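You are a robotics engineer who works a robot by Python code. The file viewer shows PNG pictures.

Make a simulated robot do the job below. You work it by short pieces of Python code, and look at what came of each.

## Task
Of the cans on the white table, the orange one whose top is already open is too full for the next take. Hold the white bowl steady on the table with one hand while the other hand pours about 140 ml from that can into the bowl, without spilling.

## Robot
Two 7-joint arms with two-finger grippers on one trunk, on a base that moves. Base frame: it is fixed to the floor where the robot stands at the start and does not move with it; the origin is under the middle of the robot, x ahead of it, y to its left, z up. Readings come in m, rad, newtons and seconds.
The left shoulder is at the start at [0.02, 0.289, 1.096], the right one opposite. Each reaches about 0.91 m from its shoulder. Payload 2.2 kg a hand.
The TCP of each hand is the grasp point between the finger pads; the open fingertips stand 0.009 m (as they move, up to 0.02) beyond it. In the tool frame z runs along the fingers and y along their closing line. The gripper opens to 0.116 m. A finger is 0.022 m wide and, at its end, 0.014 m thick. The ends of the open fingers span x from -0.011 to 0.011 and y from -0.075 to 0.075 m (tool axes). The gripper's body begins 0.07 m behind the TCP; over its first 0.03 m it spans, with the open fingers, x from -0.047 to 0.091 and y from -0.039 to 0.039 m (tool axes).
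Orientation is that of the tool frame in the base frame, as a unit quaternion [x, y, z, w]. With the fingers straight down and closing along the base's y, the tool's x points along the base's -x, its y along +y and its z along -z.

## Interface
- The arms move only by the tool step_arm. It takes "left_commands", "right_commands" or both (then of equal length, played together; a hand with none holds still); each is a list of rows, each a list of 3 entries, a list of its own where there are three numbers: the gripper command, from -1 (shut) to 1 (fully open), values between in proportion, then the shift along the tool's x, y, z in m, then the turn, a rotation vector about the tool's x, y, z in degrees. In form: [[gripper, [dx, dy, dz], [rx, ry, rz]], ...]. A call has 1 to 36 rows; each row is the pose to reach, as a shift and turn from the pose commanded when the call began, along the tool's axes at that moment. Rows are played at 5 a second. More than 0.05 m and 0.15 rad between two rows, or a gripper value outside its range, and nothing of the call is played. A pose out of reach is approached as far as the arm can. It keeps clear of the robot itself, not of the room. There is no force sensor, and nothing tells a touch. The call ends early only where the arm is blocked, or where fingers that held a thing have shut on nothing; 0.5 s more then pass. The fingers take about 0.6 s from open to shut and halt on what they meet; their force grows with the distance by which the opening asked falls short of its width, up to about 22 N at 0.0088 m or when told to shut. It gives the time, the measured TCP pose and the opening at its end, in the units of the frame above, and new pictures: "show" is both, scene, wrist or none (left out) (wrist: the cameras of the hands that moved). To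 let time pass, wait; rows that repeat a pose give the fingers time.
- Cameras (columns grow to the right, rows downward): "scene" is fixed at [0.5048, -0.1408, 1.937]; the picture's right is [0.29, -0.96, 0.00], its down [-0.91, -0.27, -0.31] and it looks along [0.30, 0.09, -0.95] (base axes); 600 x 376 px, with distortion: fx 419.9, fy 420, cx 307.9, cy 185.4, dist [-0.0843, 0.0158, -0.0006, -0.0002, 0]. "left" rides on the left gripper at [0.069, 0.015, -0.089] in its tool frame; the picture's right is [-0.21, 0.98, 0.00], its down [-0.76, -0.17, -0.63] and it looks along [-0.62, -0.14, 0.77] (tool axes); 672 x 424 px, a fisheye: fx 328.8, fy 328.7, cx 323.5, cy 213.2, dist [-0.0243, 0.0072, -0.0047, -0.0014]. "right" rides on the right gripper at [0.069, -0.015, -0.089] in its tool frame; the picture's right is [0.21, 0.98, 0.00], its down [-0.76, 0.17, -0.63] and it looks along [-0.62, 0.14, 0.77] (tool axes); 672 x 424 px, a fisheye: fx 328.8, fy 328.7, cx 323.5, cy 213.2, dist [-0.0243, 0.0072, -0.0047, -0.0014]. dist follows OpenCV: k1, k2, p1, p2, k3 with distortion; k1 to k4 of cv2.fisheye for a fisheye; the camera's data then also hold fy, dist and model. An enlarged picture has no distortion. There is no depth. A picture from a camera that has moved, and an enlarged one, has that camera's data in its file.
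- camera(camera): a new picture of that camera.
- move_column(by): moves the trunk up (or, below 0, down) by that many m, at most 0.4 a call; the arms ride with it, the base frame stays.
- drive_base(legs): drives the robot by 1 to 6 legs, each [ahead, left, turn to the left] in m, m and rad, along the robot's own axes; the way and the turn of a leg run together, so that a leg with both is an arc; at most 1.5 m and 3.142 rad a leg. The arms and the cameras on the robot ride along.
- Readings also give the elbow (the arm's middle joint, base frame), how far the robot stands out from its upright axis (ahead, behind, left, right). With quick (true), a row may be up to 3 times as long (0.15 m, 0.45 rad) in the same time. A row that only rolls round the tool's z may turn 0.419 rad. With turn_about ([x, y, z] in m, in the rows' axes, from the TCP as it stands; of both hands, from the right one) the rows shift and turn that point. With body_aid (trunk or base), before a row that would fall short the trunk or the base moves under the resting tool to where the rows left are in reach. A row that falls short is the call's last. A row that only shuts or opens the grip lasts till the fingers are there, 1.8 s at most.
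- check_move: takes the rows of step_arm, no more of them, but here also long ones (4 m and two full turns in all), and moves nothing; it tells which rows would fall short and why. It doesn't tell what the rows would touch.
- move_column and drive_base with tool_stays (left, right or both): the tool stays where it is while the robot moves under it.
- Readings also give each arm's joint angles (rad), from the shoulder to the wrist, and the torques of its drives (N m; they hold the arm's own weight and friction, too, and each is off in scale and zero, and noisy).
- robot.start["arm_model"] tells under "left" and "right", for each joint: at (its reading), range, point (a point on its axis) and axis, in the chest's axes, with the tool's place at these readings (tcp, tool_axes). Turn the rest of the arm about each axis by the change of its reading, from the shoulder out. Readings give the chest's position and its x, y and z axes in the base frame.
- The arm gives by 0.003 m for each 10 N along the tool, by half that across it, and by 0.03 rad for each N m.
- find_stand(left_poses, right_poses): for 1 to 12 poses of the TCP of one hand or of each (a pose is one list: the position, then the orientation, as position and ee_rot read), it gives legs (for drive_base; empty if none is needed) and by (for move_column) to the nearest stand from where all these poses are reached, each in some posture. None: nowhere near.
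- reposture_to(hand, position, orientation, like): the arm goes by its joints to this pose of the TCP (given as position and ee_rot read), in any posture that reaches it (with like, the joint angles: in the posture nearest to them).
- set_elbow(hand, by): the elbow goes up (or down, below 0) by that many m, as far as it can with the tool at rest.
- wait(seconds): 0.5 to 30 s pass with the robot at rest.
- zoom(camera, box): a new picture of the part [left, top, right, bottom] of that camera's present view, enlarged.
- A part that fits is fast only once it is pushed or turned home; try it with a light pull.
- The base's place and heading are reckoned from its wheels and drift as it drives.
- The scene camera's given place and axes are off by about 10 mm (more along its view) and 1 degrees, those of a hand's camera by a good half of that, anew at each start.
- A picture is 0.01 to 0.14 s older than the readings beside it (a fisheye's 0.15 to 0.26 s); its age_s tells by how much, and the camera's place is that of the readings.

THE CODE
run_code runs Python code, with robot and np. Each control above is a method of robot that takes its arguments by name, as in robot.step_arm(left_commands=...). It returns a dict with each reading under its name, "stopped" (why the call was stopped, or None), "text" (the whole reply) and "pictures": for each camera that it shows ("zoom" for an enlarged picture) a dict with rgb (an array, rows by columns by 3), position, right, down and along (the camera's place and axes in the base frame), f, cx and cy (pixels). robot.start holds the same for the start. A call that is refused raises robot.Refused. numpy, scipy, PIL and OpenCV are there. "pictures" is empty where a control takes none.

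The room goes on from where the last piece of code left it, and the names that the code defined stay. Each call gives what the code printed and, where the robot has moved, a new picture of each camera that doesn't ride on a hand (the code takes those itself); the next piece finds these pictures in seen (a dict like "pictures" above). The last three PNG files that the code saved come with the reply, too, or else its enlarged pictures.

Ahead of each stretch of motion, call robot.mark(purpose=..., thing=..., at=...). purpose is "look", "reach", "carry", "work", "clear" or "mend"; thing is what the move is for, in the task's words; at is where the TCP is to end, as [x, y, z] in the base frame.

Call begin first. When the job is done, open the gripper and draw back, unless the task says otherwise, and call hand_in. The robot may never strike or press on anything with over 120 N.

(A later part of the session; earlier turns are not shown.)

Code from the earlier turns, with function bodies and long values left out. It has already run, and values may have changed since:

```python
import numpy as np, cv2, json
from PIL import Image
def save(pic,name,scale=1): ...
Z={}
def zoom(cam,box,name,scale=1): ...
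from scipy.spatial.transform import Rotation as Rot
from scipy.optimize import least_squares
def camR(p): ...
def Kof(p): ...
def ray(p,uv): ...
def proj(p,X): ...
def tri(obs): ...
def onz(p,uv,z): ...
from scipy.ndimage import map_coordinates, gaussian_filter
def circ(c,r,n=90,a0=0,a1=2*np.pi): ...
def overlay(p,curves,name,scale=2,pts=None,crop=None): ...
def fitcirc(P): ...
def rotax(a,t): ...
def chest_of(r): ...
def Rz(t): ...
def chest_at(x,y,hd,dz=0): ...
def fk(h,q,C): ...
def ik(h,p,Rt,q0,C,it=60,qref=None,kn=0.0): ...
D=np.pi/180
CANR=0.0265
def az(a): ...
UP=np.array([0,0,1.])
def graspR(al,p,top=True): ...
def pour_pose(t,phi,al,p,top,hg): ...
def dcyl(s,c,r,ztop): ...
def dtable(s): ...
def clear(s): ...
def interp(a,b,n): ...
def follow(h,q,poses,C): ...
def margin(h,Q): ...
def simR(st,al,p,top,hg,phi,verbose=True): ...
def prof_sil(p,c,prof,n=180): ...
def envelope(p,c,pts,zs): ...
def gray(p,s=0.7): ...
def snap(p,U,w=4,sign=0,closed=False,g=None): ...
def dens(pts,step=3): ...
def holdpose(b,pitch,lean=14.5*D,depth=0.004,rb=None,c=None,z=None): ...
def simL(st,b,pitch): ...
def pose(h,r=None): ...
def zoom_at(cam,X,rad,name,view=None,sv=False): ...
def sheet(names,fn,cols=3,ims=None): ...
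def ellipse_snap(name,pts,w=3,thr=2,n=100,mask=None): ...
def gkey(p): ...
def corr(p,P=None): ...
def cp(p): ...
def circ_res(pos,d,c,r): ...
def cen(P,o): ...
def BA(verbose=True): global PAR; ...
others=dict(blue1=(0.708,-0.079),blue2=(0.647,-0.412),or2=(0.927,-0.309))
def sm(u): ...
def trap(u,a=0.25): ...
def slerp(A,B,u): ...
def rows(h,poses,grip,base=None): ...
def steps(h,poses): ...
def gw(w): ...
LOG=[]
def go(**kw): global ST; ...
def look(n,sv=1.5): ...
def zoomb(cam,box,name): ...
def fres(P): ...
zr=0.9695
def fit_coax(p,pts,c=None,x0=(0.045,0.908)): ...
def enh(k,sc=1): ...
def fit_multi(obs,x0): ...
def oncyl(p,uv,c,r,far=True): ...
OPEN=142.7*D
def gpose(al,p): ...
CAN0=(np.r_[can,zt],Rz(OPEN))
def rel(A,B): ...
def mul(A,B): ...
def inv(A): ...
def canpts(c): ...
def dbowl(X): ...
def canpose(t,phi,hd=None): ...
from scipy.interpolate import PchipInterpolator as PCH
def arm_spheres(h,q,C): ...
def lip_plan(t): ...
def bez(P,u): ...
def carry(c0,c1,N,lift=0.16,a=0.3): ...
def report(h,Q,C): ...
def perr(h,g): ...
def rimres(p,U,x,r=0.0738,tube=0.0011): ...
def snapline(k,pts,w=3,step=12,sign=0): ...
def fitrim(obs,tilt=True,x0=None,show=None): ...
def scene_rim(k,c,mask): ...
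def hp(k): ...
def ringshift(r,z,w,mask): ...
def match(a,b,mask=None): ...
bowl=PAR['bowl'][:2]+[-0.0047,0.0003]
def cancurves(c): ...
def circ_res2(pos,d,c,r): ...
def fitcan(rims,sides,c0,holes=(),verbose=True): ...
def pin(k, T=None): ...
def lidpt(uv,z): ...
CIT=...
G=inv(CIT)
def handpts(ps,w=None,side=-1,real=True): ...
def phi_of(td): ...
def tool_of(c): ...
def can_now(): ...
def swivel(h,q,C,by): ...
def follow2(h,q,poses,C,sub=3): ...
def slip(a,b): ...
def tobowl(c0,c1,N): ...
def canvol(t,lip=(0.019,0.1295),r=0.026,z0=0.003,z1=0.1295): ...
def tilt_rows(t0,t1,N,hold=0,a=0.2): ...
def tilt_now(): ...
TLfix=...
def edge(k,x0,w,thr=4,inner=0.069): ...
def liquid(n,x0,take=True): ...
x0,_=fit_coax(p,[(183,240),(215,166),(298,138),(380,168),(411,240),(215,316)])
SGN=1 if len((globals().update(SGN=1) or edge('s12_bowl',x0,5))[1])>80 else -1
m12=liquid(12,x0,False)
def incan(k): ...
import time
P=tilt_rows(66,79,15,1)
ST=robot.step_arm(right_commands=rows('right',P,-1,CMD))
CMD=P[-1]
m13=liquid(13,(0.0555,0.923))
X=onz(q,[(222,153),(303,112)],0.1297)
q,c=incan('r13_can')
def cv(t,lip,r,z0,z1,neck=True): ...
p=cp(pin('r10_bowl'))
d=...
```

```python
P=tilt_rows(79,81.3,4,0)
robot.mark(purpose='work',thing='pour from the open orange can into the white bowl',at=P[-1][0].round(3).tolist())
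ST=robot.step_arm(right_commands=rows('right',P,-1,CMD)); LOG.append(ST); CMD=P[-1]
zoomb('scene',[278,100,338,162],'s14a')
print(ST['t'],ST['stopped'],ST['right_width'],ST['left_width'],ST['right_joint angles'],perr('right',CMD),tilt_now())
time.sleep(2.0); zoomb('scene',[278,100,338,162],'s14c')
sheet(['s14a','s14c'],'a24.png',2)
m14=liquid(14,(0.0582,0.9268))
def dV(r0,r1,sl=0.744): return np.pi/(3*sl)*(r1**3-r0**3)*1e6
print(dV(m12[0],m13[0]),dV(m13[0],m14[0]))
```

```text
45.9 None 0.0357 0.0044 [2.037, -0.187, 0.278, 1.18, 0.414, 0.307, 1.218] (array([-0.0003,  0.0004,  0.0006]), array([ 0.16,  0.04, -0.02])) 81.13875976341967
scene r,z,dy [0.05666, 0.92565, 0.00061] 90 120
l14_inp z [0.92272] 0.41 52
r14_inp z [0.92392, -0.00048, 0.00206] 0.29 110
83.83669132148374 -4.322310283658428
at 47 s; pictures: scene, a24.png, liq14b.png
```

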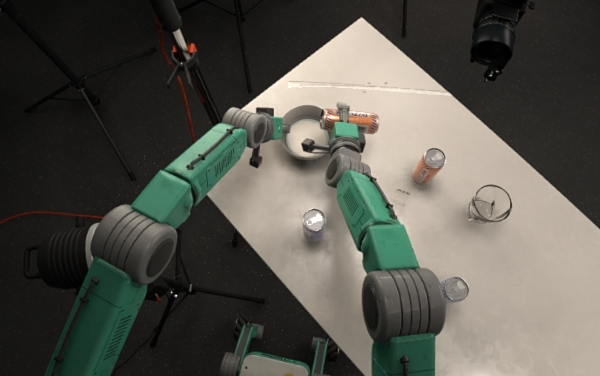

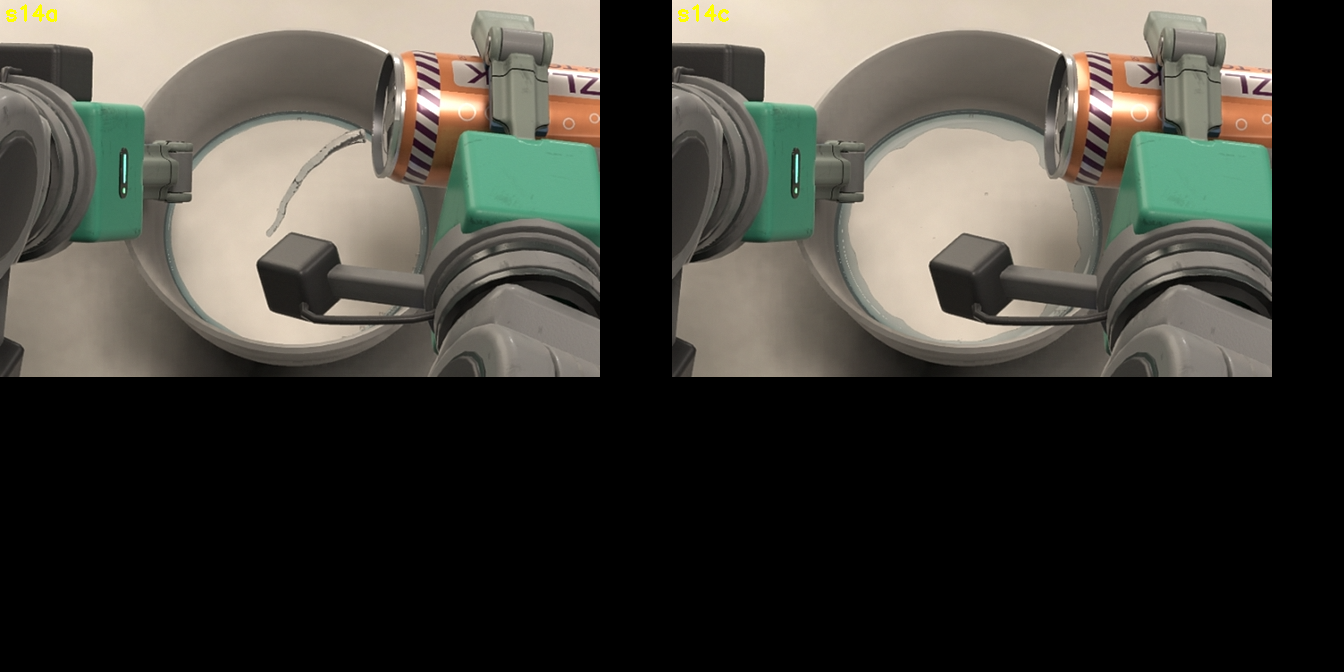

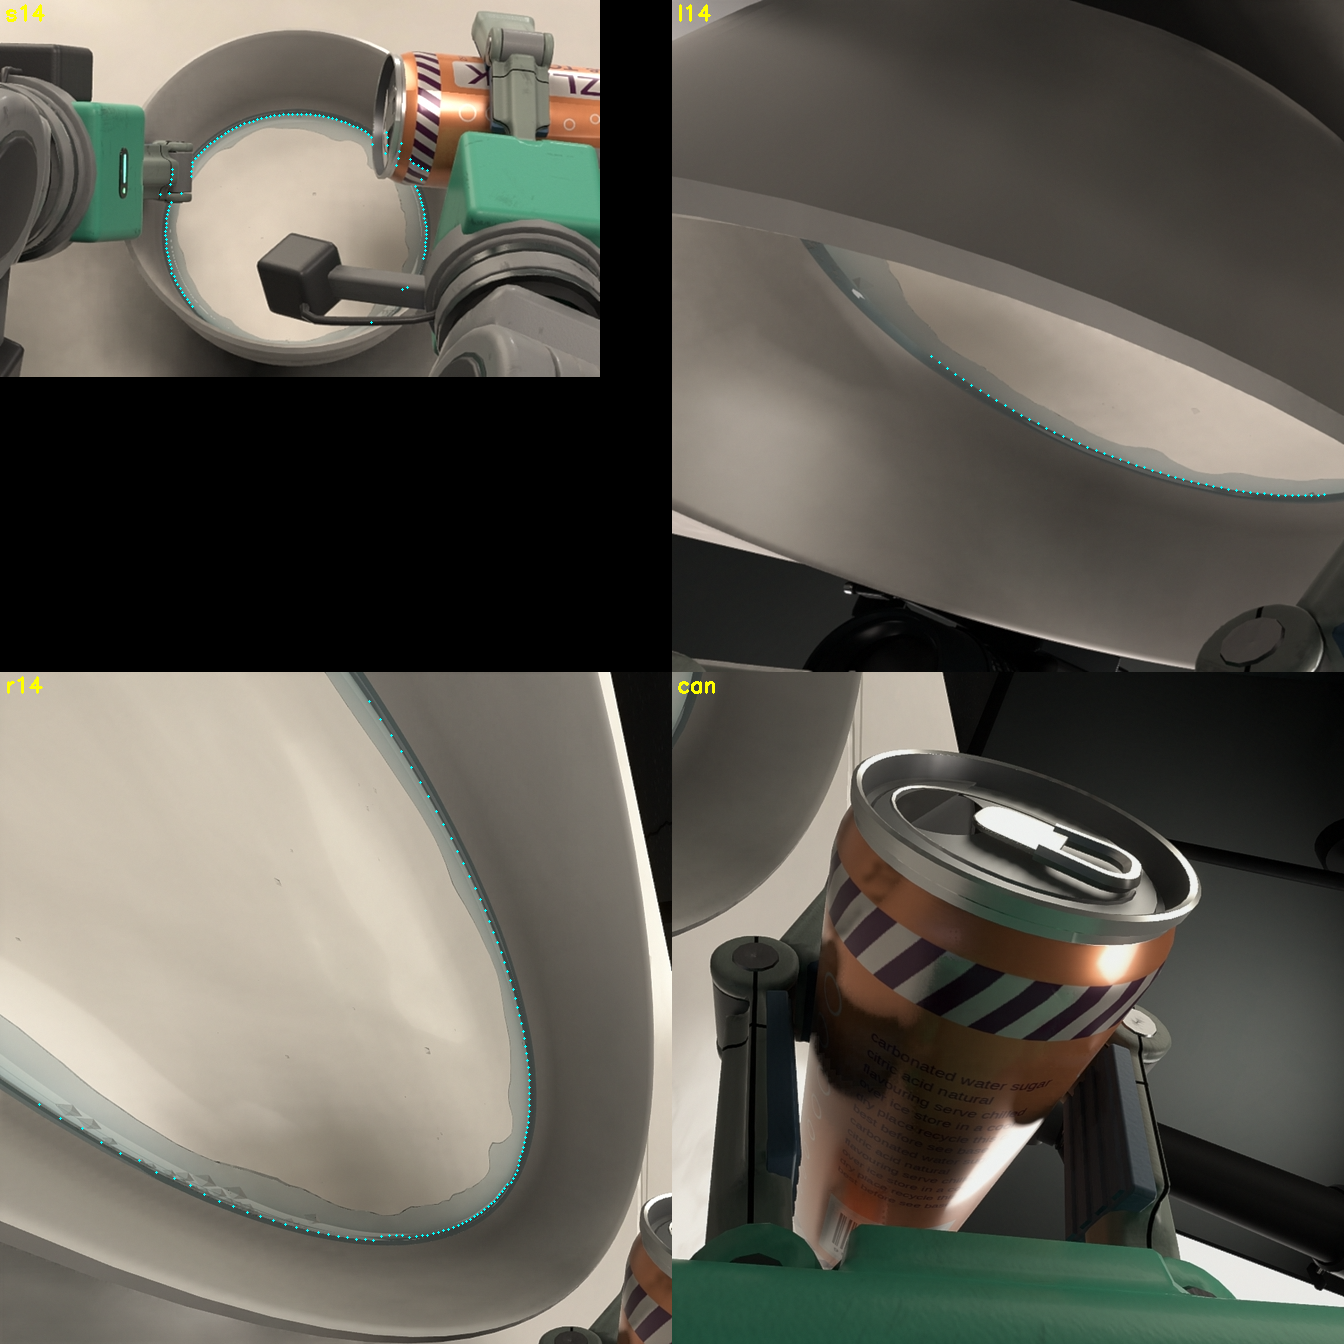

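```python
time.sleep(1.0)
zoomb('scene',[278,100,338,162],'s15_bowl'); zoomb('left',[70,70,270,190],'l15_in'); zoomb('left',[160,115,250,175],'l15_e'); zoomb('right',[0,0,200,200],'r15_in'); zoomb('scene',[283,115,331,160],'s15_z')
sheet(['s15_z','l15_in','r15_in','l15_e'],'a25.png',2)
def radial(k,c,zof,rs,amask):
    p=cp(k); out=[]
    for r in rs:
        U=proj(p,circ([*c,zof(r)],r,360))[amask]; out.append([np.median(map_coordinates(p['rgb'][...,i].astype(float),U.T[::-1],order=1)) for i in range(3)])
    return np.array(out)
rs=np.arange(0.055,0.0605,0.00025); am=np.r_[0:55,345:360]
zof=lambda r:0.91574+(r-0.05006)/0.74
print(np.c_[rs*1e3,radial('s13_bowl',bowl+[0,0.0005],zof,rs,am)[:,0],radial('s14_bowl',bowl+[0,0.0005],zof,rs,am)[:,[0,2]],radial('s15_z',bowl+[0,0.0005],zof,rs,am)[:,[0,2]]].round(2))
```

```text
[[ 55.   194.71 162.03 149.69 165.72 153.1 ]
 [ 55.25 193.09 158.56 146.81 163.43 151.48]
 [ 55.5  191.23 152.84 141.69 158.35 148.22]
 [ 55.75 189.65 142.62 133.26 150.28 140.92]
 [ 56.   188.03 136.09 128.85 144.14 136.65]
 [ 56.25 188.   131.36 125.57 139.9  134.02]
 [ 56.5  189.49 129.28 125.3  137.84 133.55]
 [ 56.75 178.82 118.84 116.61 131.44 128.68]
 [ 57.   140.42  91.55  90.85  97.77  96.37]
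 [ 57.25 105.25  68.93  69.05  71.25  71.48]
 [ 57.5  100.26  68.92  68.72  71.94  72.91]
 [ 57.75 103.15  80.49  79.57  81.6   82.32]
 [ 58.   102.8   77.71  75.6   76.51  75.9 ]
 [ 58.25 102.15  75.31  71.33  73.27  70.93]
 [ 58.5  102.04  85.98  77.79  87.36  80.04]
 [ 58.75 101.48  97.93  85.88 102.24  89.15]
 [ 59.   100.73 100.98  86.03 104.21  88.07]
 [ 59.25 100.18  99.47  83.82 103.    86.25]
 [ 59.5   99.13  98.81  82.75 101.94  85.58]
 [ 59.75  98.14  98.08  82.04 100.9   84.48]
 [ 60.    97.15  97.26  81.11  99.68  83.58]
 [ 60.25  96.07  96.35  80.3   98.65  83.12]]
at 47 s; pictures: a25.png
```

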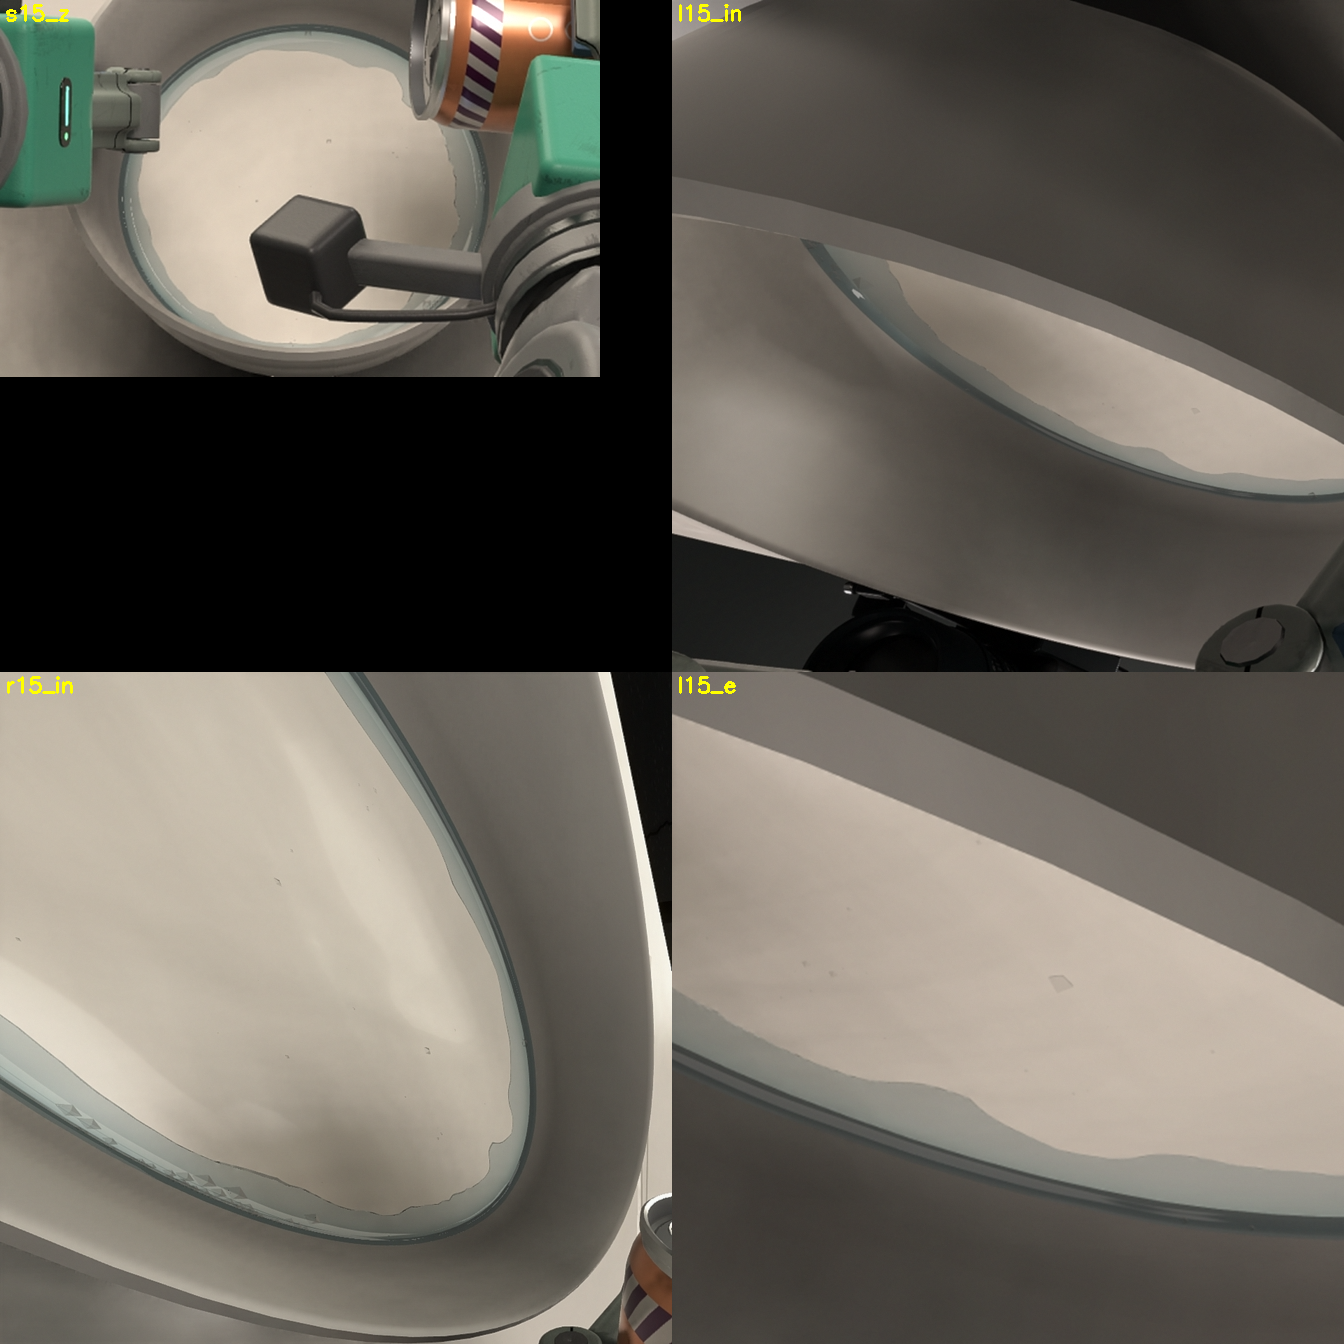

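```python
C=chest_of(ST); q0=np.array(ST['right_joint angles'])
def backpath(N,yaw=0,up=0.10,hover=0.008):
    c0=canpose(25*D,phi_of(25)); c1=(CAN0[0]+UP*hover,Rz(OPEN+yaw)); g0,g1=tool_of(c0),mul(c1,G)
    ctrl=[g0[0],g0[0]+np.array([0.0,-0.05,0.04]),g0[0]+np.array([-0.08,-0.13,up+0.03]),g1[0]+np.array([0.06,0.0,up+0.06]),g1[0]+UP*0.09,g1[0]]
    uu=np.linspace(0,1,400); X=np.array([bez(ctrl,u) for u in uu]); s=np.r_[0,np.cumsum(np.linalg.norm(np.diff(X,axis=0),axis=1))]; s/=s[-1]; out=[]
    for u in np.linspace(0,1,N+1)[1:]:
        f=trap(u,0.3); t=25*D*(1-sm(f/0.6)); ph=phi_of(25)+(OPEN+yaw-phi_of(25))*sm(f/0.85)
        out.append((bez(ctrl,np.interp(f,s,uu)),rotax(np.cross(UP,az(ph)),t)@Rz(ph)@G[1]))
    return out
PB=tilt_rows(81.3,25,14,0,0.25); Qb,Eb=follow2('right',q0,PB,C,2); print(steps('right',PB),report('right',Qb,C),Qb[-1])
for yaw in(0,-5*D,-10*D):
    P=backpath(26,yaw); Q,E=follow2('right',Qb[-1],P,C,2)
    cb=min(dcyl(np.c_[canpts(mul(p,CIT)),np.zeros(672)],v,CANR,1.036) for p in P for v in others.values()); db=min(dbowl(np.r_[canpts(mul(p,CIT)),handpts(p)[:,:3]]) for p in P)
    print(yaw/D,E.max().round(4),report('right',Q,C),margin('right',Q).round(2),'can %.3f bowl %.3f'%(cb,db),np.abs(np.diff(Q,axis=0)).max().round(2))
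    print(np.c_[[p[0] for p in P],Q,[fk('right',q,C)[2][3] for q in Q]][[5,10,15,20,25]].round(2))
```

```text
(np.float64(0.004), 0.094) {'blue1': 0.063, 'blue2': 0.053, 'or2': 0.094, 'table': 0.072, 'glass': 0.169, 'cube': 0.083} [ 1.5842  0.3432  1.1896  1.2153 -0.2302  0.3564  1.6486]
0.0 0.0002 {'blue1': 0.078, 'blue2': 0.013, 'or2': 0.067, 'table': 0.035, 'glass': 0.146, 'cube': 0.083} [1.3  0.75 0.48 0.16 2.5  1.65 1.24] can 0.074 bowl 0.014 0.12
[[ 0.95 -0.13  1.06  1.66  0.51  1.2   1.41 -0.23  0.32  1.65  0.57 -0.48  1.19]
 [ 0.83 -0.18  1.11  1.49  0.91  1.54  1.82 -0.36  0.04  1.75  0.49 -0.6   1.15]
 [ 0.68 -0.19  1.11  1.18  1.15  1.85  2.13 -0.3  -0.26  1.69  0.42 -0.66  1.12]
 [ 0.56 -0.19  1.04  0.71  1.26  2.04  2.36 -0.19 -0.26  1.33  0.35 -0.68  1.08]
 [ 0.56 -0.19  1.    0.56  1.22  2.09  2.32 -0.17 -0.29  1.2   0.35 -0.68  1.06]]
-5.0 0.0001 {'blue1': 0.078, 'blue2': 0.018, 'or2': 0.068, 'table': 0.034, 'glass': 0.15, 'cube': 0.083} [1.3  0.75 0.32 0.11 2.5  1.65 1.21] can 0.074 bowl 0.014 0.16
[[ 0.95 -0.13  1.06  1.66  0.51  1.2   1.41 -0.22  0.33  1.65  0.57 -0.48  1.19]
 [ 0.83 -0.18  1.11  1.52  0.91  1.5   1.84 -0.35  0.11  1.76  0.5  -0.6   1.16]
 [ 0.68 -0.19  1.11  1.19  1.16  1.83  2.18 -0.35 -0.15  1.74  0.42 -0.66  1.12]
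 [ 0.57 -0.19  1.04  0.58  1.25  2.17  2.4  -0.29 -0.15  1.4   0.34 -0.68  1.07]
 [ 0.56 -0.19  1.    0.39  1.2   2.24  2.36 -0.29 -0.19  1.29  0.33 -0.68  1.04]]
-10.0 0.0001 {'blue1': 0.078, 'blue2': 0.022, 'or2': 0.069, 'table': 0.033, 'glass': 0.154, 'cube': 0.083} [1.3  0.75 0.21 0.06 2.31 1.65 1.18] can 0.074 bowl 0.014 0.19
[[ 0.95 -0.13  1.06  1.66  0.51  1.2   1.41 -0.22  0.34  1.65  0.57 -0.48  1.19]
 [ 0.83 -0.18  1.11  1.55  0.91  1.46  1.86 -0.34  0.17  1.77  0.5  -0.6   1.16]
 [ 0.68 -0.19  1.11  1.23  1.17  1.78  2.22 -0.41 -0.03  1.81  0.41 -0.67  1.12]
 [ 0.57 -0.19  1.04  0.49  1.24  2.23  2.45 -0.51 -0.03  1.6   0.34 -0.68  1.06]
 [ 0.56 -0.19  1.    0.27  1.17  2.36  2.4  -0.55 -0.09  1.51  0.32 -0.68  1.02]]
at 47 s; pictures: none, as the robot has not moved
```

```python
def backpath(N,yaw=0,up=0.14,hover=0.008,tend=0.8,y0=0.1,ybow=-0.10):
    # one flowing path: tilt back over the bowl, then carry home
    c0=canpose(30*D,phi_of(30)); c1=(CAN0[0]+UP*hover,Rz(OPEN+yaw)); g0,g1=tool_of(c0),mul(c1,G)
    ctrl=[g0[0],g0[0]+np.array([0.0,-0.03,0.05]),g0[0]+np.array([-0.08,ybow,up+0.03]),g1[0]+np.array([0.04,0.0,up+0.07]),g1[0]+UP*0.11,g1[0]]
    uu=np.linspace(0,1,400); X=np.array([bez(ctrl,u) for u in uu]); s=np.r_[0,np.cumsum(np.linalg.norm(np.diff(X,axis=0),axis=1))]; s/=s[-1]
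    out=[tool_of(canpose(t*D,phi_of(t))) for t in(79,74,67,60,53,46.5,40.5,35,30)]
    for u in np.linspace(0,1,N+1)[1:]:
        f=trap(u,0.28); t=float(PCH([0,0.06,0.2,0.5,tend,1],[30,23,16,11,0,0])(u))*D; ph=phi_of(30)+(OPEN+yaw-phi_of(30))*sm((f-y0)/(0.92-y0))
        out.append((bez(ctrl,np.interp(f,s,uu)),rotax(np.cross(UP,az(ph)),t)@Rz(ph)@G[1]))
    return out
for yaw,up,y0 in((-3,0.14,0.0),(-3,0.14,0.2),(-3,0.17,0.0),(0,0.17,-0.0)):
    P=backpath(27,yaw*D,up,y0=y0); Q,E=follow2('right',q0,P,C,2)
    cb=min(dcyl(np.c_[canpts(mul(p,CIT)),np.zeros(672)],v,CANR,1.036) for p in P for v in others.values()); db=[round(dbowl(np.r_[canpts(mul(p,CIT)),handpts(p)[:,:3]]),3) for p in P]
    print(yaw,up,y0,E.max().round(4),report('right',Q,C),margin('right',Q).round(2),'can %.3f'%cb,np.abs(np.diff(Q,axis=0)).max().round(2),steps('right',P),fk('right',Q[-1],C)[2][3])
    print('  blue2',np.array([clear(arm_spheres('right',q,C))['blue2'] for q in Q]).round(2)[8:]); print('  bowl',np.array(db[:16]))
```

```text
-3 0.14 0.0 0.0001 {'blue1': 0.064, 'blue2': 0.041, 'or2': 0.088, 'table': 0.035, 'glass': 0.16, 'cube': 0.08} [0.95 0.24 0.43 0.1  2.47 1.64 1.29] can 0.078 0.21 (np.float64(0.03), 0.123) [ 0.3393 -0.6797  1.0509]
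  blue2 [0.07 0.05 0.04 0.04 0.04 0.05 0.06 0.07 0.08 0.09 0.09 0.09 0.08 0.08 0.07 0.07 0.07 0.06 0.06 0.06 0.06 0.06 0.06 0.06 0.06 0.06 0.06 0.06]
  bowl [0.011 0.011 0.009 0.008 0.011 0.014 0.012 0.011 0.011 0.008 0.008 0.012 0.02  0.031 0.045 0.063]
-3 0.14 0.2 0.0001 {'blue1': 0.064, 'blue2': 0.041, 'or2': 0.09, 'table': 0.034, 'glass': 0.16, 'cube': 0.08} [0.95 0.24 0.38 0.1  2.47 1.52 1.28] can 0.077 0.23 (np.float64(0.03), 0.123) [ 0.3358 -0.6786  1.0452]
  blue2 [0.07 0.05 0.04 0.04 0.04 0.05 0.07 0.08 0.09 0.09 0.1  0.1  0.09 0.09 0.08 0.08 0.07 0.07 0.06 0.06 0.06 0.06 0.06 0.07 0.07 0.06 0.06 0.06]
  bowl [0.011 0.011 0.009 0.008 0.011 0.014 0.012 0.011 0.011 0.008 0.008 0.012 0.02  0.031 0.045 0.062]
-3 0.17 0.0 0.0001 {'blue1': 0.064, 'blue2': 0.041, 'or2': 0.089, 'table': 0.035, 'glass': 0.16, 'cube': 0.081} [0.95 0.24 0.46 0.1  2.47 1.64 1.29] can 0.086 0.22 (np.float64(0.031), 0.123) [ 0.3408 -0.6801  1.0535]
  blue2 [0.07 0.05 0.04 0.04 0.04 0.05 0.07 0.08 0.09 0.1  0.1  0.11 0.1  0.1  0.09 0.09 0.08 0.07 0.07 0.06 0.06 0.06 0.06 0.06 0.06 0.06 0.06 0.06]
  bowl [0.011 0.011 0.009 0.008 0.011 0.014 0.012 0.011 0.011 0.008 0.009 0.012 0.02  0.032 0.046 0.065]
0 0.17 -0.0 0.0001 {'blue1': 0.064, 'blue2': 0.041, 'or2': 0.089, 'table': 0.036, 'glass': 0.16, 'cube': 0.081} [0.95 0.24 0.61 0.13 2.47 1.64 1.29] can 0.086 0.18 (np.float64(0.031), 0.123) [ 0.3532 -0.6808  1.0682]
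  blue2 [0.07 0.05 0.04 0.04 0.04 0.05 0.07 0.08 0.09 0.1  0.1  0.1  0.1  0.1  0.09 0.09 0.08 0.07 0.06 0.06 0.06 0.06 0.06 0.05 0.05 0.05 0.05 0.05]
  bowl [0.011 0.011 0.009 0.008 0.011 0.014 0.012 0.011 0.011 0.008 0.009 0.012 0.02  0.032 0.046 0.065]
at 47 s; pictures: none, as the robot has not moved
```

```python
P=backpath(27,0,0.145,y0=0.0)
P=[(p+UP*0.004*min(1,(i+1)/3)*(i<20),R) for i,(p,R) in enumerate(P)]
Q,E=follow2('right',q0,P,C,2); print(report('right',Q,C),Q[-1])
rw=rows('right',P,-1,CMD); chk=robot.check_move(right_commands=rw)['text']; print(chk)
assert 'every row' in chk and min(report('right',Q,C).values())>0.03
robot.mark(purpose='carry',thing='the open orange can, back to its place',at=mul(CAN0,G)[0].round(3).tolist())
go(right_commands=rw); CMD=P[-1]; print(perr('right',CMD))
look(16,0); zoomb('right',[215,40,520,410],'r16_can'); zoomb('scene',[330,282,410,345],'s16_can'); zoomb('scene',[278,100,338,162],'s16_bowl'); zoomb('scene',[285,95,425,225],'s16_tab')
a,b=[gray(Z[k],0.5).astype(np.uint8) for k in('r8_can','r16_can')]
sheet(['r16_can','s16_can','s16_bowl','s16_tab'],'a26.png',2,[np.dstack([a,b,b]),overlay(cp('s16_can'),cancurves((CAN0[0]+UP*0.008,CAN0[1])),None,1),Z['s16_bowl']['rgb'],Z['s16_tab']['rgb']])
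```

```text
{'blue1': 0.065, 'blue2': 0.043, 'or2': 0.089, 'table': 0.036, 'glass': 0.161, 'cube': 0.084} [ 0.653   1.2358  1.9811  2.3153 -0.0314 -0.2814  1.0619]
every row is in reach
t: 54.7
left_position: [0.9337, 0.0683, 0.9631]
left_ee_rot: [-0.081, 0.961, -0.106, 0.243]
left_width: 0.0044
left_joint angles: [1.99, -0.222, 0.108, 0.942, 0.148, -0.504, 0.234]
left_joint torques: [27.12, 0.92, 1.78, -7.34, -0.14, 0.68, 0.01]
left_elbow: [0.5282, 0.1611, 1.2881]
right_position: [0.5585, -0.1906, 0.997]
right_ee_rot: [0.552, 0.451, 0.542, -0.445]
right_width: 0.0357
right_joint angles: [0.66, 1.236, 1.979, 2.325, -0.045, -0.269, 1.077]
right_joint torques: [12.0, 7.95, 7.49, 5.32, 0.22, -0.62, -0.14]
right_elbow: [0.3498, -0.6802, 1.0656]
right joints allow a turn about the tool's z of: [3.142, -4.712]
trunk travel left (down, up): [-0.318, 0.172]
robot x, y, heading: [0.1861, -0.0656, 0.066]
stands out: [0.775, 0.31, 0.354, 0.699]
chest position: [0.1921, -0.0695, 1.1739]
chest axes: [[0.9977, 0.068, -0.0042], [-0.068, 0.9977, 0.0024], [0.0044, -0.0021, 1.0]]
(array([0.0003, 0.0003, 0.0009]), array([-0.11, -0.19, -0.07]))
at 55 s; pictures: scene, a26.png
```

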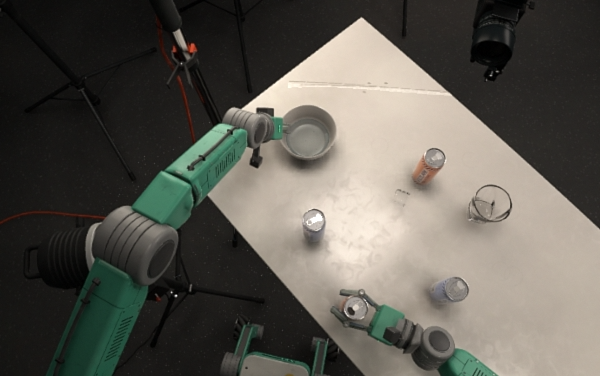

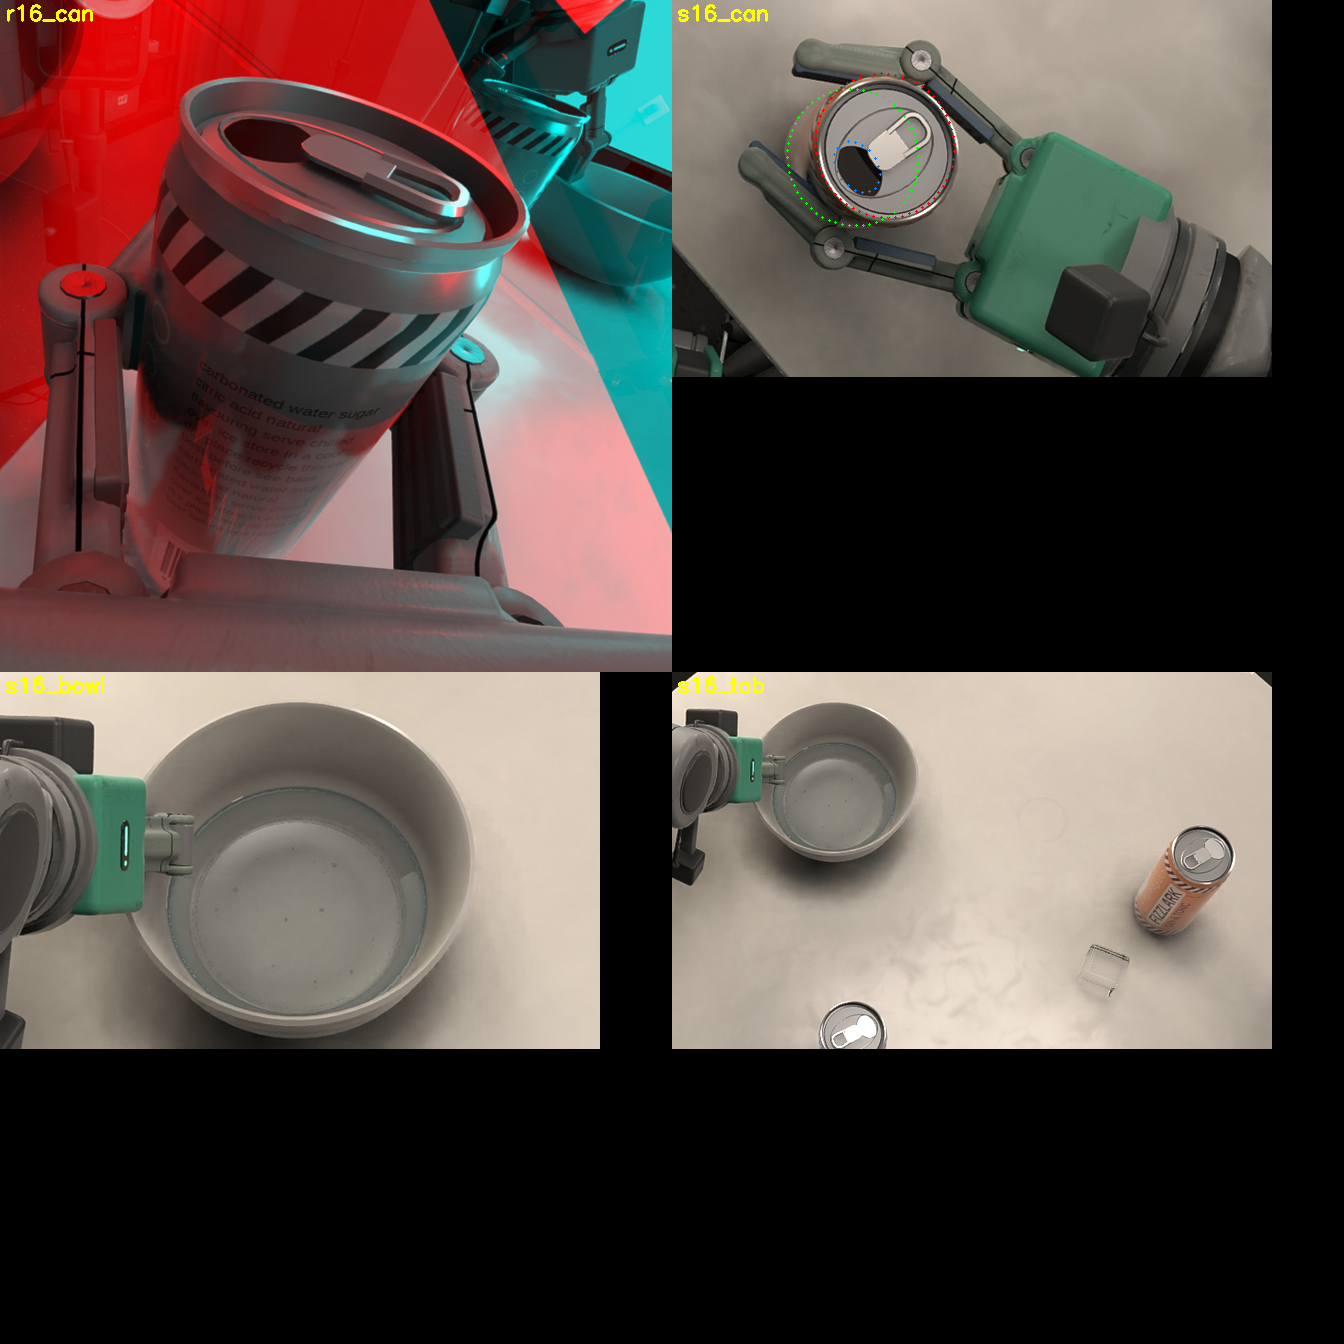

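```python
zoomb('left',[70,70,270,190],'l16_in'); zoomb('left',[160,115,250,175],'l16_e'); zoomb('scene',[283,115,331,160],'s16_z'); zoomb('right',[235,220,450,400],'r16_low')
rs=np.arange(0.055,0.0595,0.00025)
print(np.c_[rs*1e3,radial('s15_z',bowl+[0,0.0005],zof,rs,am)[:,[0,2]],radial('s16_z',bowl+[0,0.0005],zof,rs,am)[:,[0,2]]].round(1))
def tint_edge(k,x0,w):
    p=cp(k); im=gaussian_filter(p['rgb'].astype(float),(0.7,0.7,0)); g=100*np.log((im[...,2]+1)/(im[...,0]+1)); U=proj(p,circ([*bowl,x0[1]],x0[0],240)); H,W=g.shape
    sg=np.sign(np.cross(np.r_[U[1]-U[0],0],np.r_[U[45]-U[1],0])[2]); V,st=snap(p,U,w,sign=-sg,closed=True,g=g)
    ok=(np.abs(st)>2)&(U[:,0]>w)&(U[:,0]<W-w)&(U[:,1]>w)&(U[:,1]<H-w)&(np.linalg.norm(onz(p,V,zr)[:,:2]-bowl,axis=1)<0.068); return p,V[ok]
for k in('s14a','s15_bowl','s16_bowl','s16_z'):
    p,V=tint_edge(k,(0.0577,0.926),6); d=ray(p,V)
    s=least_squares(lambda x:circ_res(p['position'],d,np.r_[bowl+[0,x[2]],x[1]],x[0])*1e3,[0.0577,0.926,0],x_scale=0.001,loss='cauchy',f_scale=0.2); print(k,s.x.round(5).tolist(),len(V))
sheet(['s16_z','l16_in','r16_low','l16_e'],'a27.png',2)
```

```text
[[ 55.  165.7 153.1  86.6  81.1]
 [ 55.2 163.4 151.5  84.9  79.9]
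 [ 55.5 158.4 148.2  84.   79.3]
 [ 55.8 150.3 140.9  88.5  84.1]
 [ 56.  144.1 136.7  88.4  85.3]
 [ 56.2 139.9 134.   72.4  71.2]
 [ 56.5 137.8 133.5  69.5  68.3]
 [ 56.8 131.4 128.7  80.3  75.6]
 [ 57.   97.8  96.4  94.1  84.6]
 [ 57.2  71.2  71.5 101.8  88.2]
 [ 57.5  71.9  72.9 103.9  88. ]
 [ 57.8  81.6  82.3 103.8  87.5]
 [ 58.   76.5  75.9 103.4  87.2]
 [ 58.2  73.3  70.9 102.4  86.6]
 [ 58.5  87.4  80.  101.5  85.7]
 [ 58.8 102.2  89.2 100.9  84.9]
 [ 59.  104.2  88.1  99.5  84. ]
 [ 59.3 103.   86.3  97.7  82.4]]
s14a [0.05753, 0.92629, 0.0006] 131
s15_bowl [0.05822, 0.92717, 0.00055] 132
s16_bowl [0.05658, 0.92555, 0.00018] 154
s16_z [0.05661, 0.92563, -4e-05] 154
at 55 s; pictures: a27.png
```

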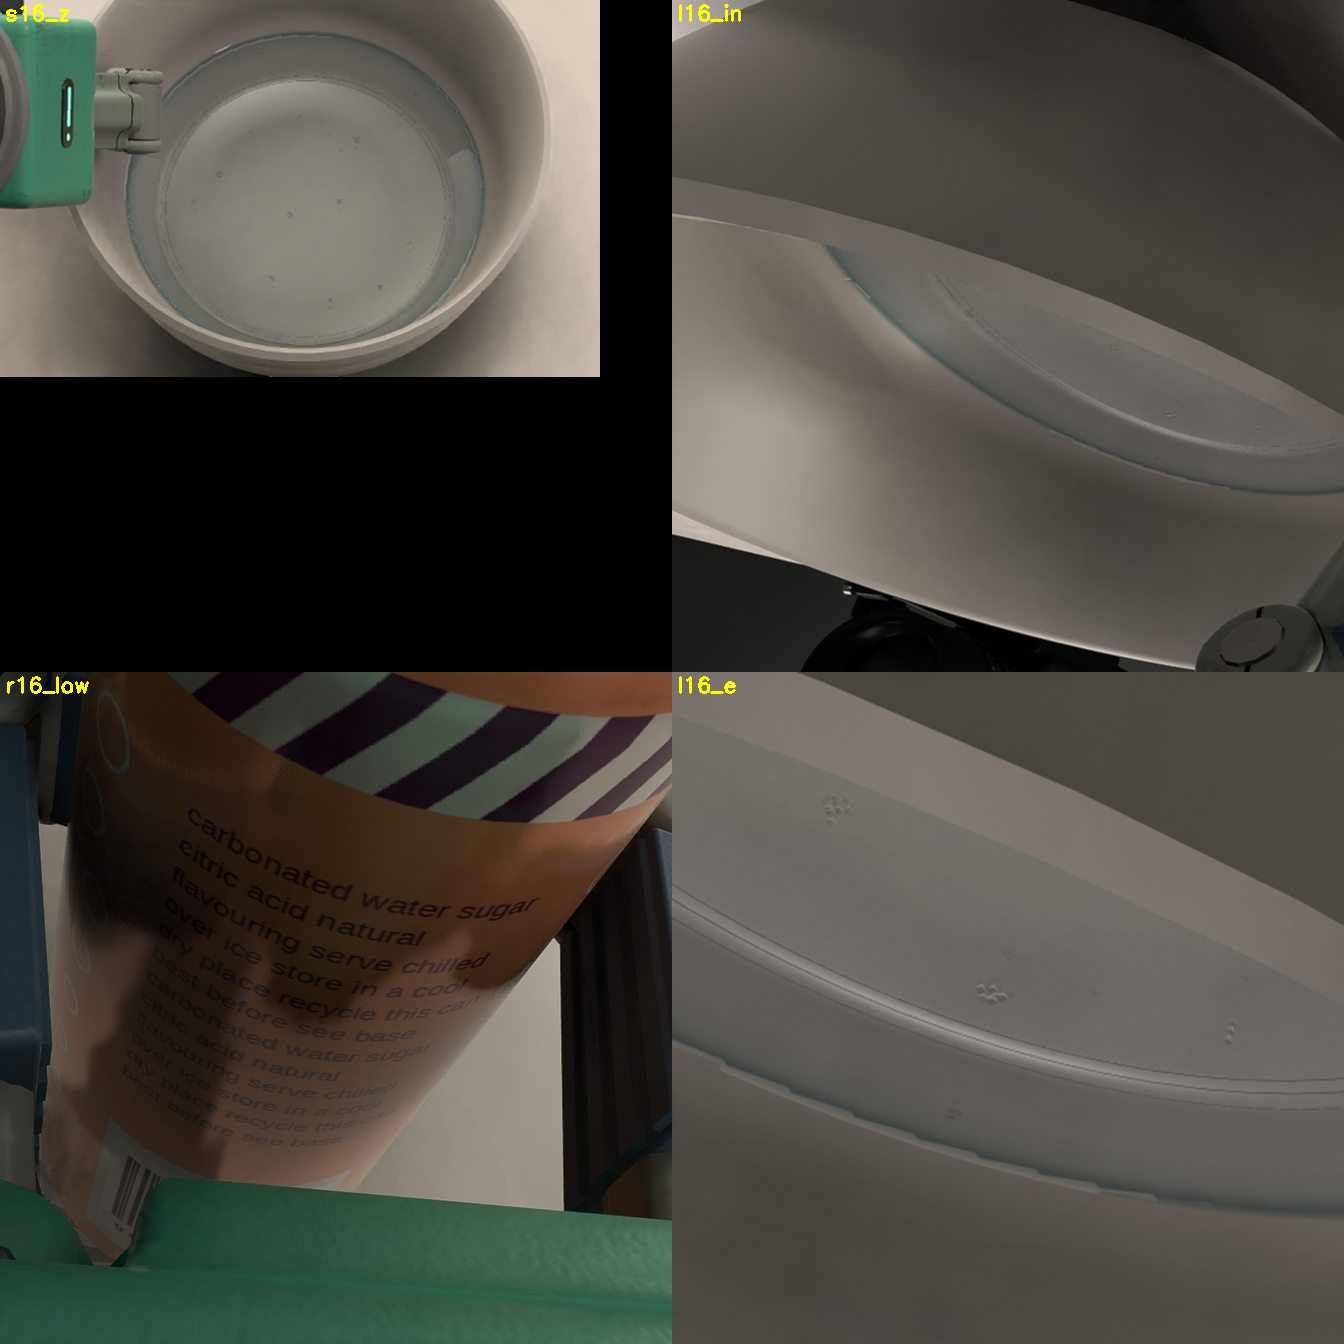

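```python
zoomb('left',[195,118,251,160],'l16_b1'); zoomb('left',[150,100,215,150],'l16_b2'); zoomb('scene',[295,128,320,153],'s16_b')
def enh2(k,g_=900,s=8):
    g=gray(Z[k],0.6); e=np.log(g+5)-gaussian_filter(np.log(g+5),s); return np.repeat(np.clip(128+e*g_,0,255).astype(np.uint8)[...,None],3,2)
sheet(['l16_b1','l16_b2','s16_b','s3_bowl'],'a28.png',2,[enh2('l16_b1',2000),enh2('l16_b2',2000),enh2('s16_b',1500),enh2('s10_bowl',1500)])
a,b=[cv2.resize(Z[k]['rgb'][50:250,90:310],None,fx=3,fy=3,interpolation=cv2.INTER_CUBIC) for k in('s3_can','s16_can')]
Image.fromarray(np.hstack([a,b])).save('b28.png')
```

```text
at 55 s; pictures: a28.png, b28.png
```

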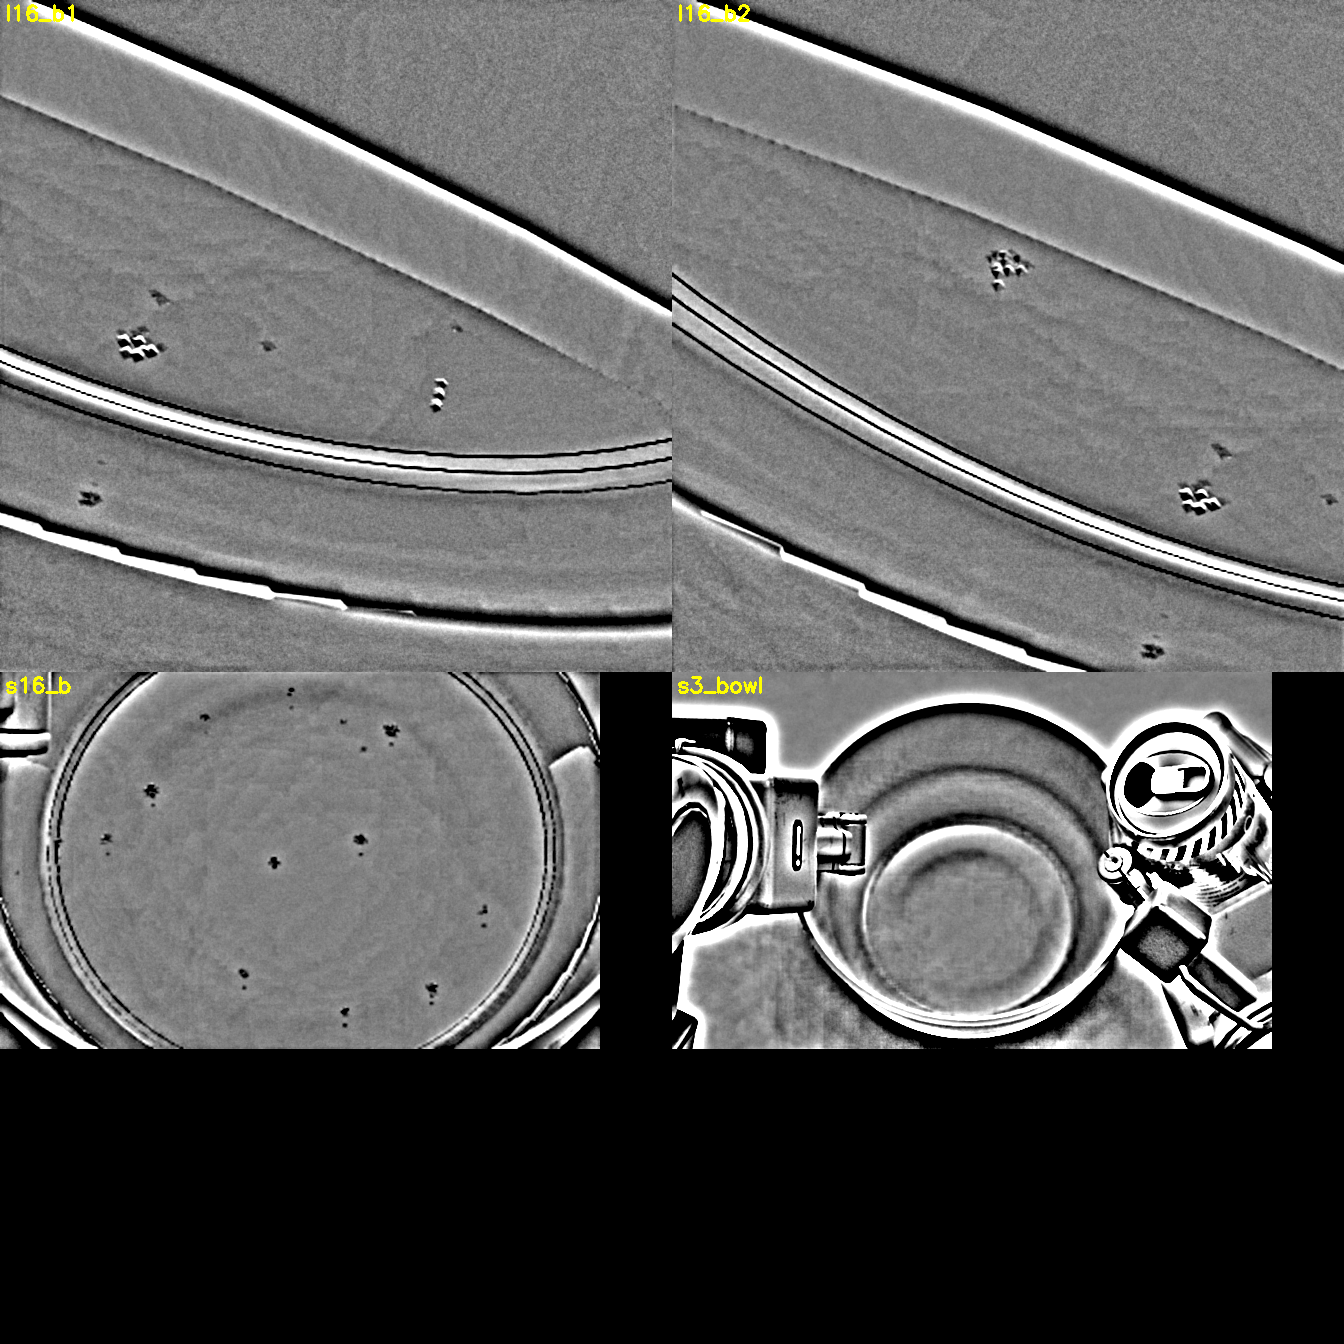

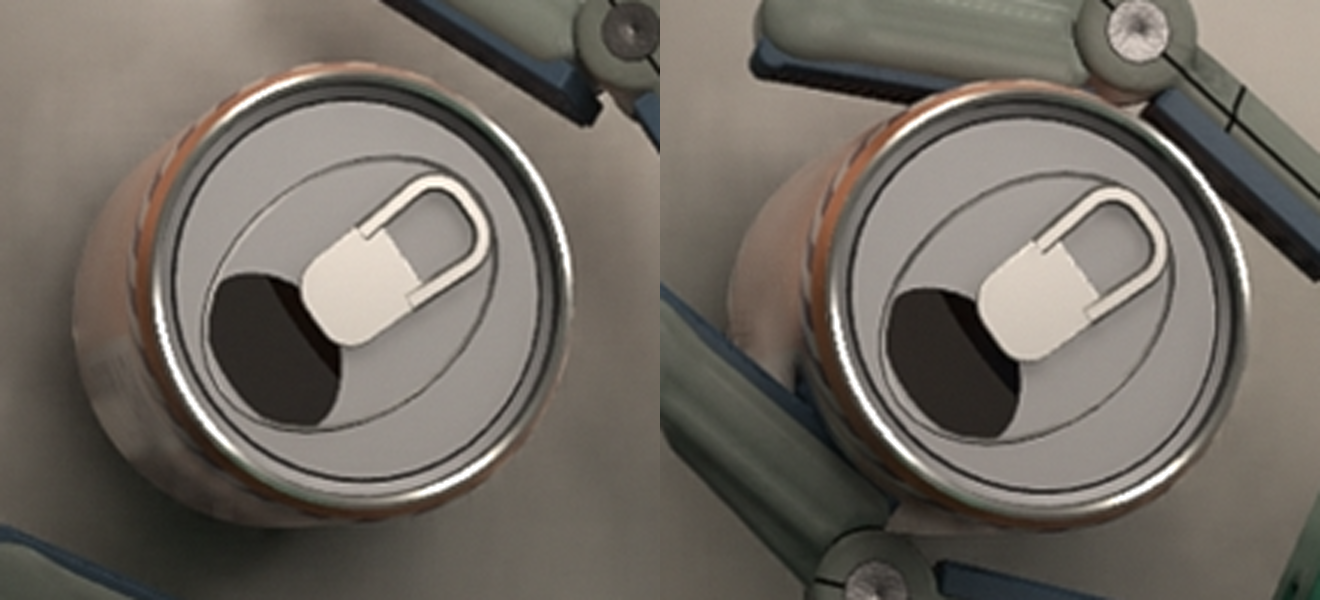

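```python
def refr(p,U,zs,n):
    d=np.atleast_2d(ray(p,U)); X=p['position']+d*((zs-p['position'][2])/d[:,2])[:,None]; h=d[:,:2]/n; return X,h/np.sqrt(1-(h**2).sum(1))[:,None]
ps=cp('s16_b'); pl=cp(pin('l16_b1',TLfix)); pl2=cp(pin('l16_b2',TLfix)); pli=cp(pin('l16_in',TLfix))
RW=0.0567; ZS=0.9256
# the left camera's own level and centre, from the waterline
dw=np.r_[ray(pl,[(0,519),(200,578),(420,615),(600,627),(671,624)]),ray(pl2,[(0,497),(200,595),(400,668)]),ray(pli,[(153,247),(200,303),(300,380)])]
s=least_squares(lambda x:np.r_[circ_res(pl['position'],dw,np.r_[bowl+x[1:],x[0]],RW)/0.0002,x[1:]/0.002],[0.923,0,0],x_scale=0.001); print('left',s.x,s.fun.round(1)); ZL=s.x[0]; cl_=bowl+s.x[1:]
rings_l=[([(0,349),(200,418),(400,452),(500,457),(671,440)],[(0,275),(200,420),(400,517),(671,587)]),([(0,362),(200,432),(400,467),(500,472),(671,458)],[(0,297),(200,437),(400,531),(671,601)]),([(0,382),(200,450),(400,486),(500,492),(671,481)],[(0,323),(200,459),(400,550),(671,619)])]
rings_s=[[(57,180),(546,180),(135,5),(470,5),(155,372)],[(50,180),(553,180),(122,5),(483,5)],[(42,180),(562,180),(108,5),(497,5)]]
for n in(1.33,1.36):
  for (a,b),c_ in zip(rings_l,rings_s):
    Xa,ta=refr(pl,a,ZL,n); Xb,tb=refr(pl2,b,ZL,n); Xs,ts=refr(ps,c_,ZS,n); Xl=np.r_[Xa,Xb][:,:2]-cl_; tl_=np.r_[ta,tb]; Xs=Xs[:,:2]-bowl
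    s=least_squares(lambda x:np.r_[np.linalg.norm(Xl+tl_*x[1],axis=1)-x[0],np.linalg.norm(Xs+ts*x[1],axis=1)-x[0]]*1e3,[0.045,0.015],x_scale=0.001); print(n,'r,depth',s.x,s.fun.round(1))
pairs=[((151,119),(153,132.5)),((107,167),(107,181)),((484,237),(484,252.5)),((244,301),(244,316)),((345,339),(345,353)),((432,316),(432,331)),((391,58),(391,72)),((291,19),(291,35)),((205,45),(206,60)),((360,167),(360,181))]
for a,b in pairs:
    A,_=refr(ps,a,ZS,1.33); B,t=refr(ps,b,ZS,1.33); dep=((A-B)[0,:2]@t[0])/(t[0]@t[0]); print('r %.3f depth %.4f'%(np.linalg.norm(A[0,:2]-bowl),dep),proj(pl,np.r_[A[0,:2]-bowl+cl_,ZL]).round(0))
p=cp(pin('l10_in',TLfix)); d=ray(p,[(292,285),(350,335),(430,383),(520,417),(570,427),(620,428)])
for r in(0.045,0.046,0.047): s=least_squares(lambda x:circ_res(p['position'],d,np.r_[cl_,x[0]],r)*1e3,[0.91],x_scale=0.001); print('dry ring',r,ZL-s.x[0],s.fun.round(1))
```

```text
left [ 0.9228 -0.0013 -0.001 ] [ 1.4  1.1 -0.5 -0.2 -0.4  1.5  1.  -1.1  0.6  0.3 -3.6 -0.6 -0.5]
1.33 r,depth [0.0454 0.0152] [-0.1  0.  -0.6 -0.7 -0.8 -0.5  1.1  1.4 -0.5 -1.  -0.9  0.7  0.9  0.9]
1.33 r,depth [0.0463 0.0139] [-0.4 -0.1 -0.5 -0.7 -0.7 -0.4  1.1  1.2 -0.6 -0.7 -0.5  1.1  1.3]
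1.33 r,depth [0.0478 0.0125] [-0.4 -0.1 -0.5 -0.7 -0.6 -0.4  1.2  1.2 -0.6 -0.8 -0.4  1.   1.2]
1.36 r,depth [0.0454 0.0158] [-0.1 -0.  -0.6 -0.7 -0.8 -0.5  1.1  1.4 -0.5 -1.  -0.9  0.8  1.   0.9]
1.36 r,depth [0.0464 0.0145] [-0.5 -0.1 -0.5 -0.7 -0.7 -0.4  1.1  1.2 -0.6 -0.7 -0.6  1.1  1.3]
1.36 r,depth [0.0479 0.0131] [-0.4 -0.1 -0.5 -0.7 -0.6 -0.4  1.2  1.2 -0.6 -0.8 -0.5  1.   1.3]
r 0.028 depth 0.0080 [[610. 138.]]
r 0.035 depth 0.0083 [[642.  -9.]]
r 0.037 depth 0.0095 [[-558.   -5.]]
r 0.031 depth 0.0094 [[-161. -351.]]
r 0.037 depth 0.0088 [[-599. -408.]]
r 0.040 depth 0.0094 [[-728. -262.]]
r 0.025 depth 0.0082 [[136. 347.]]
r 0.026 depth 0.0092 [[442. 392.]]
r 0.027 depth 0.0087 [[605. 320.]]
r 0.011 depth 0.0084 [[-57. 111.]]
dry ring 0.045 0.011547380268067897 [ 1.3  0.7  0.1 -0.4 -0.6 -1. ]
dry ring 0.046 0.012170809482191958 [ 1.2  0.7  0.1 -0.3 -0.5 -1.1]
dry ring 0.047 0.012790959769886423 [ 1.   0.7  0.2 -0.2 -0.5 -1.1]
at 55 s; pictures: none, as the robot has not moved
```

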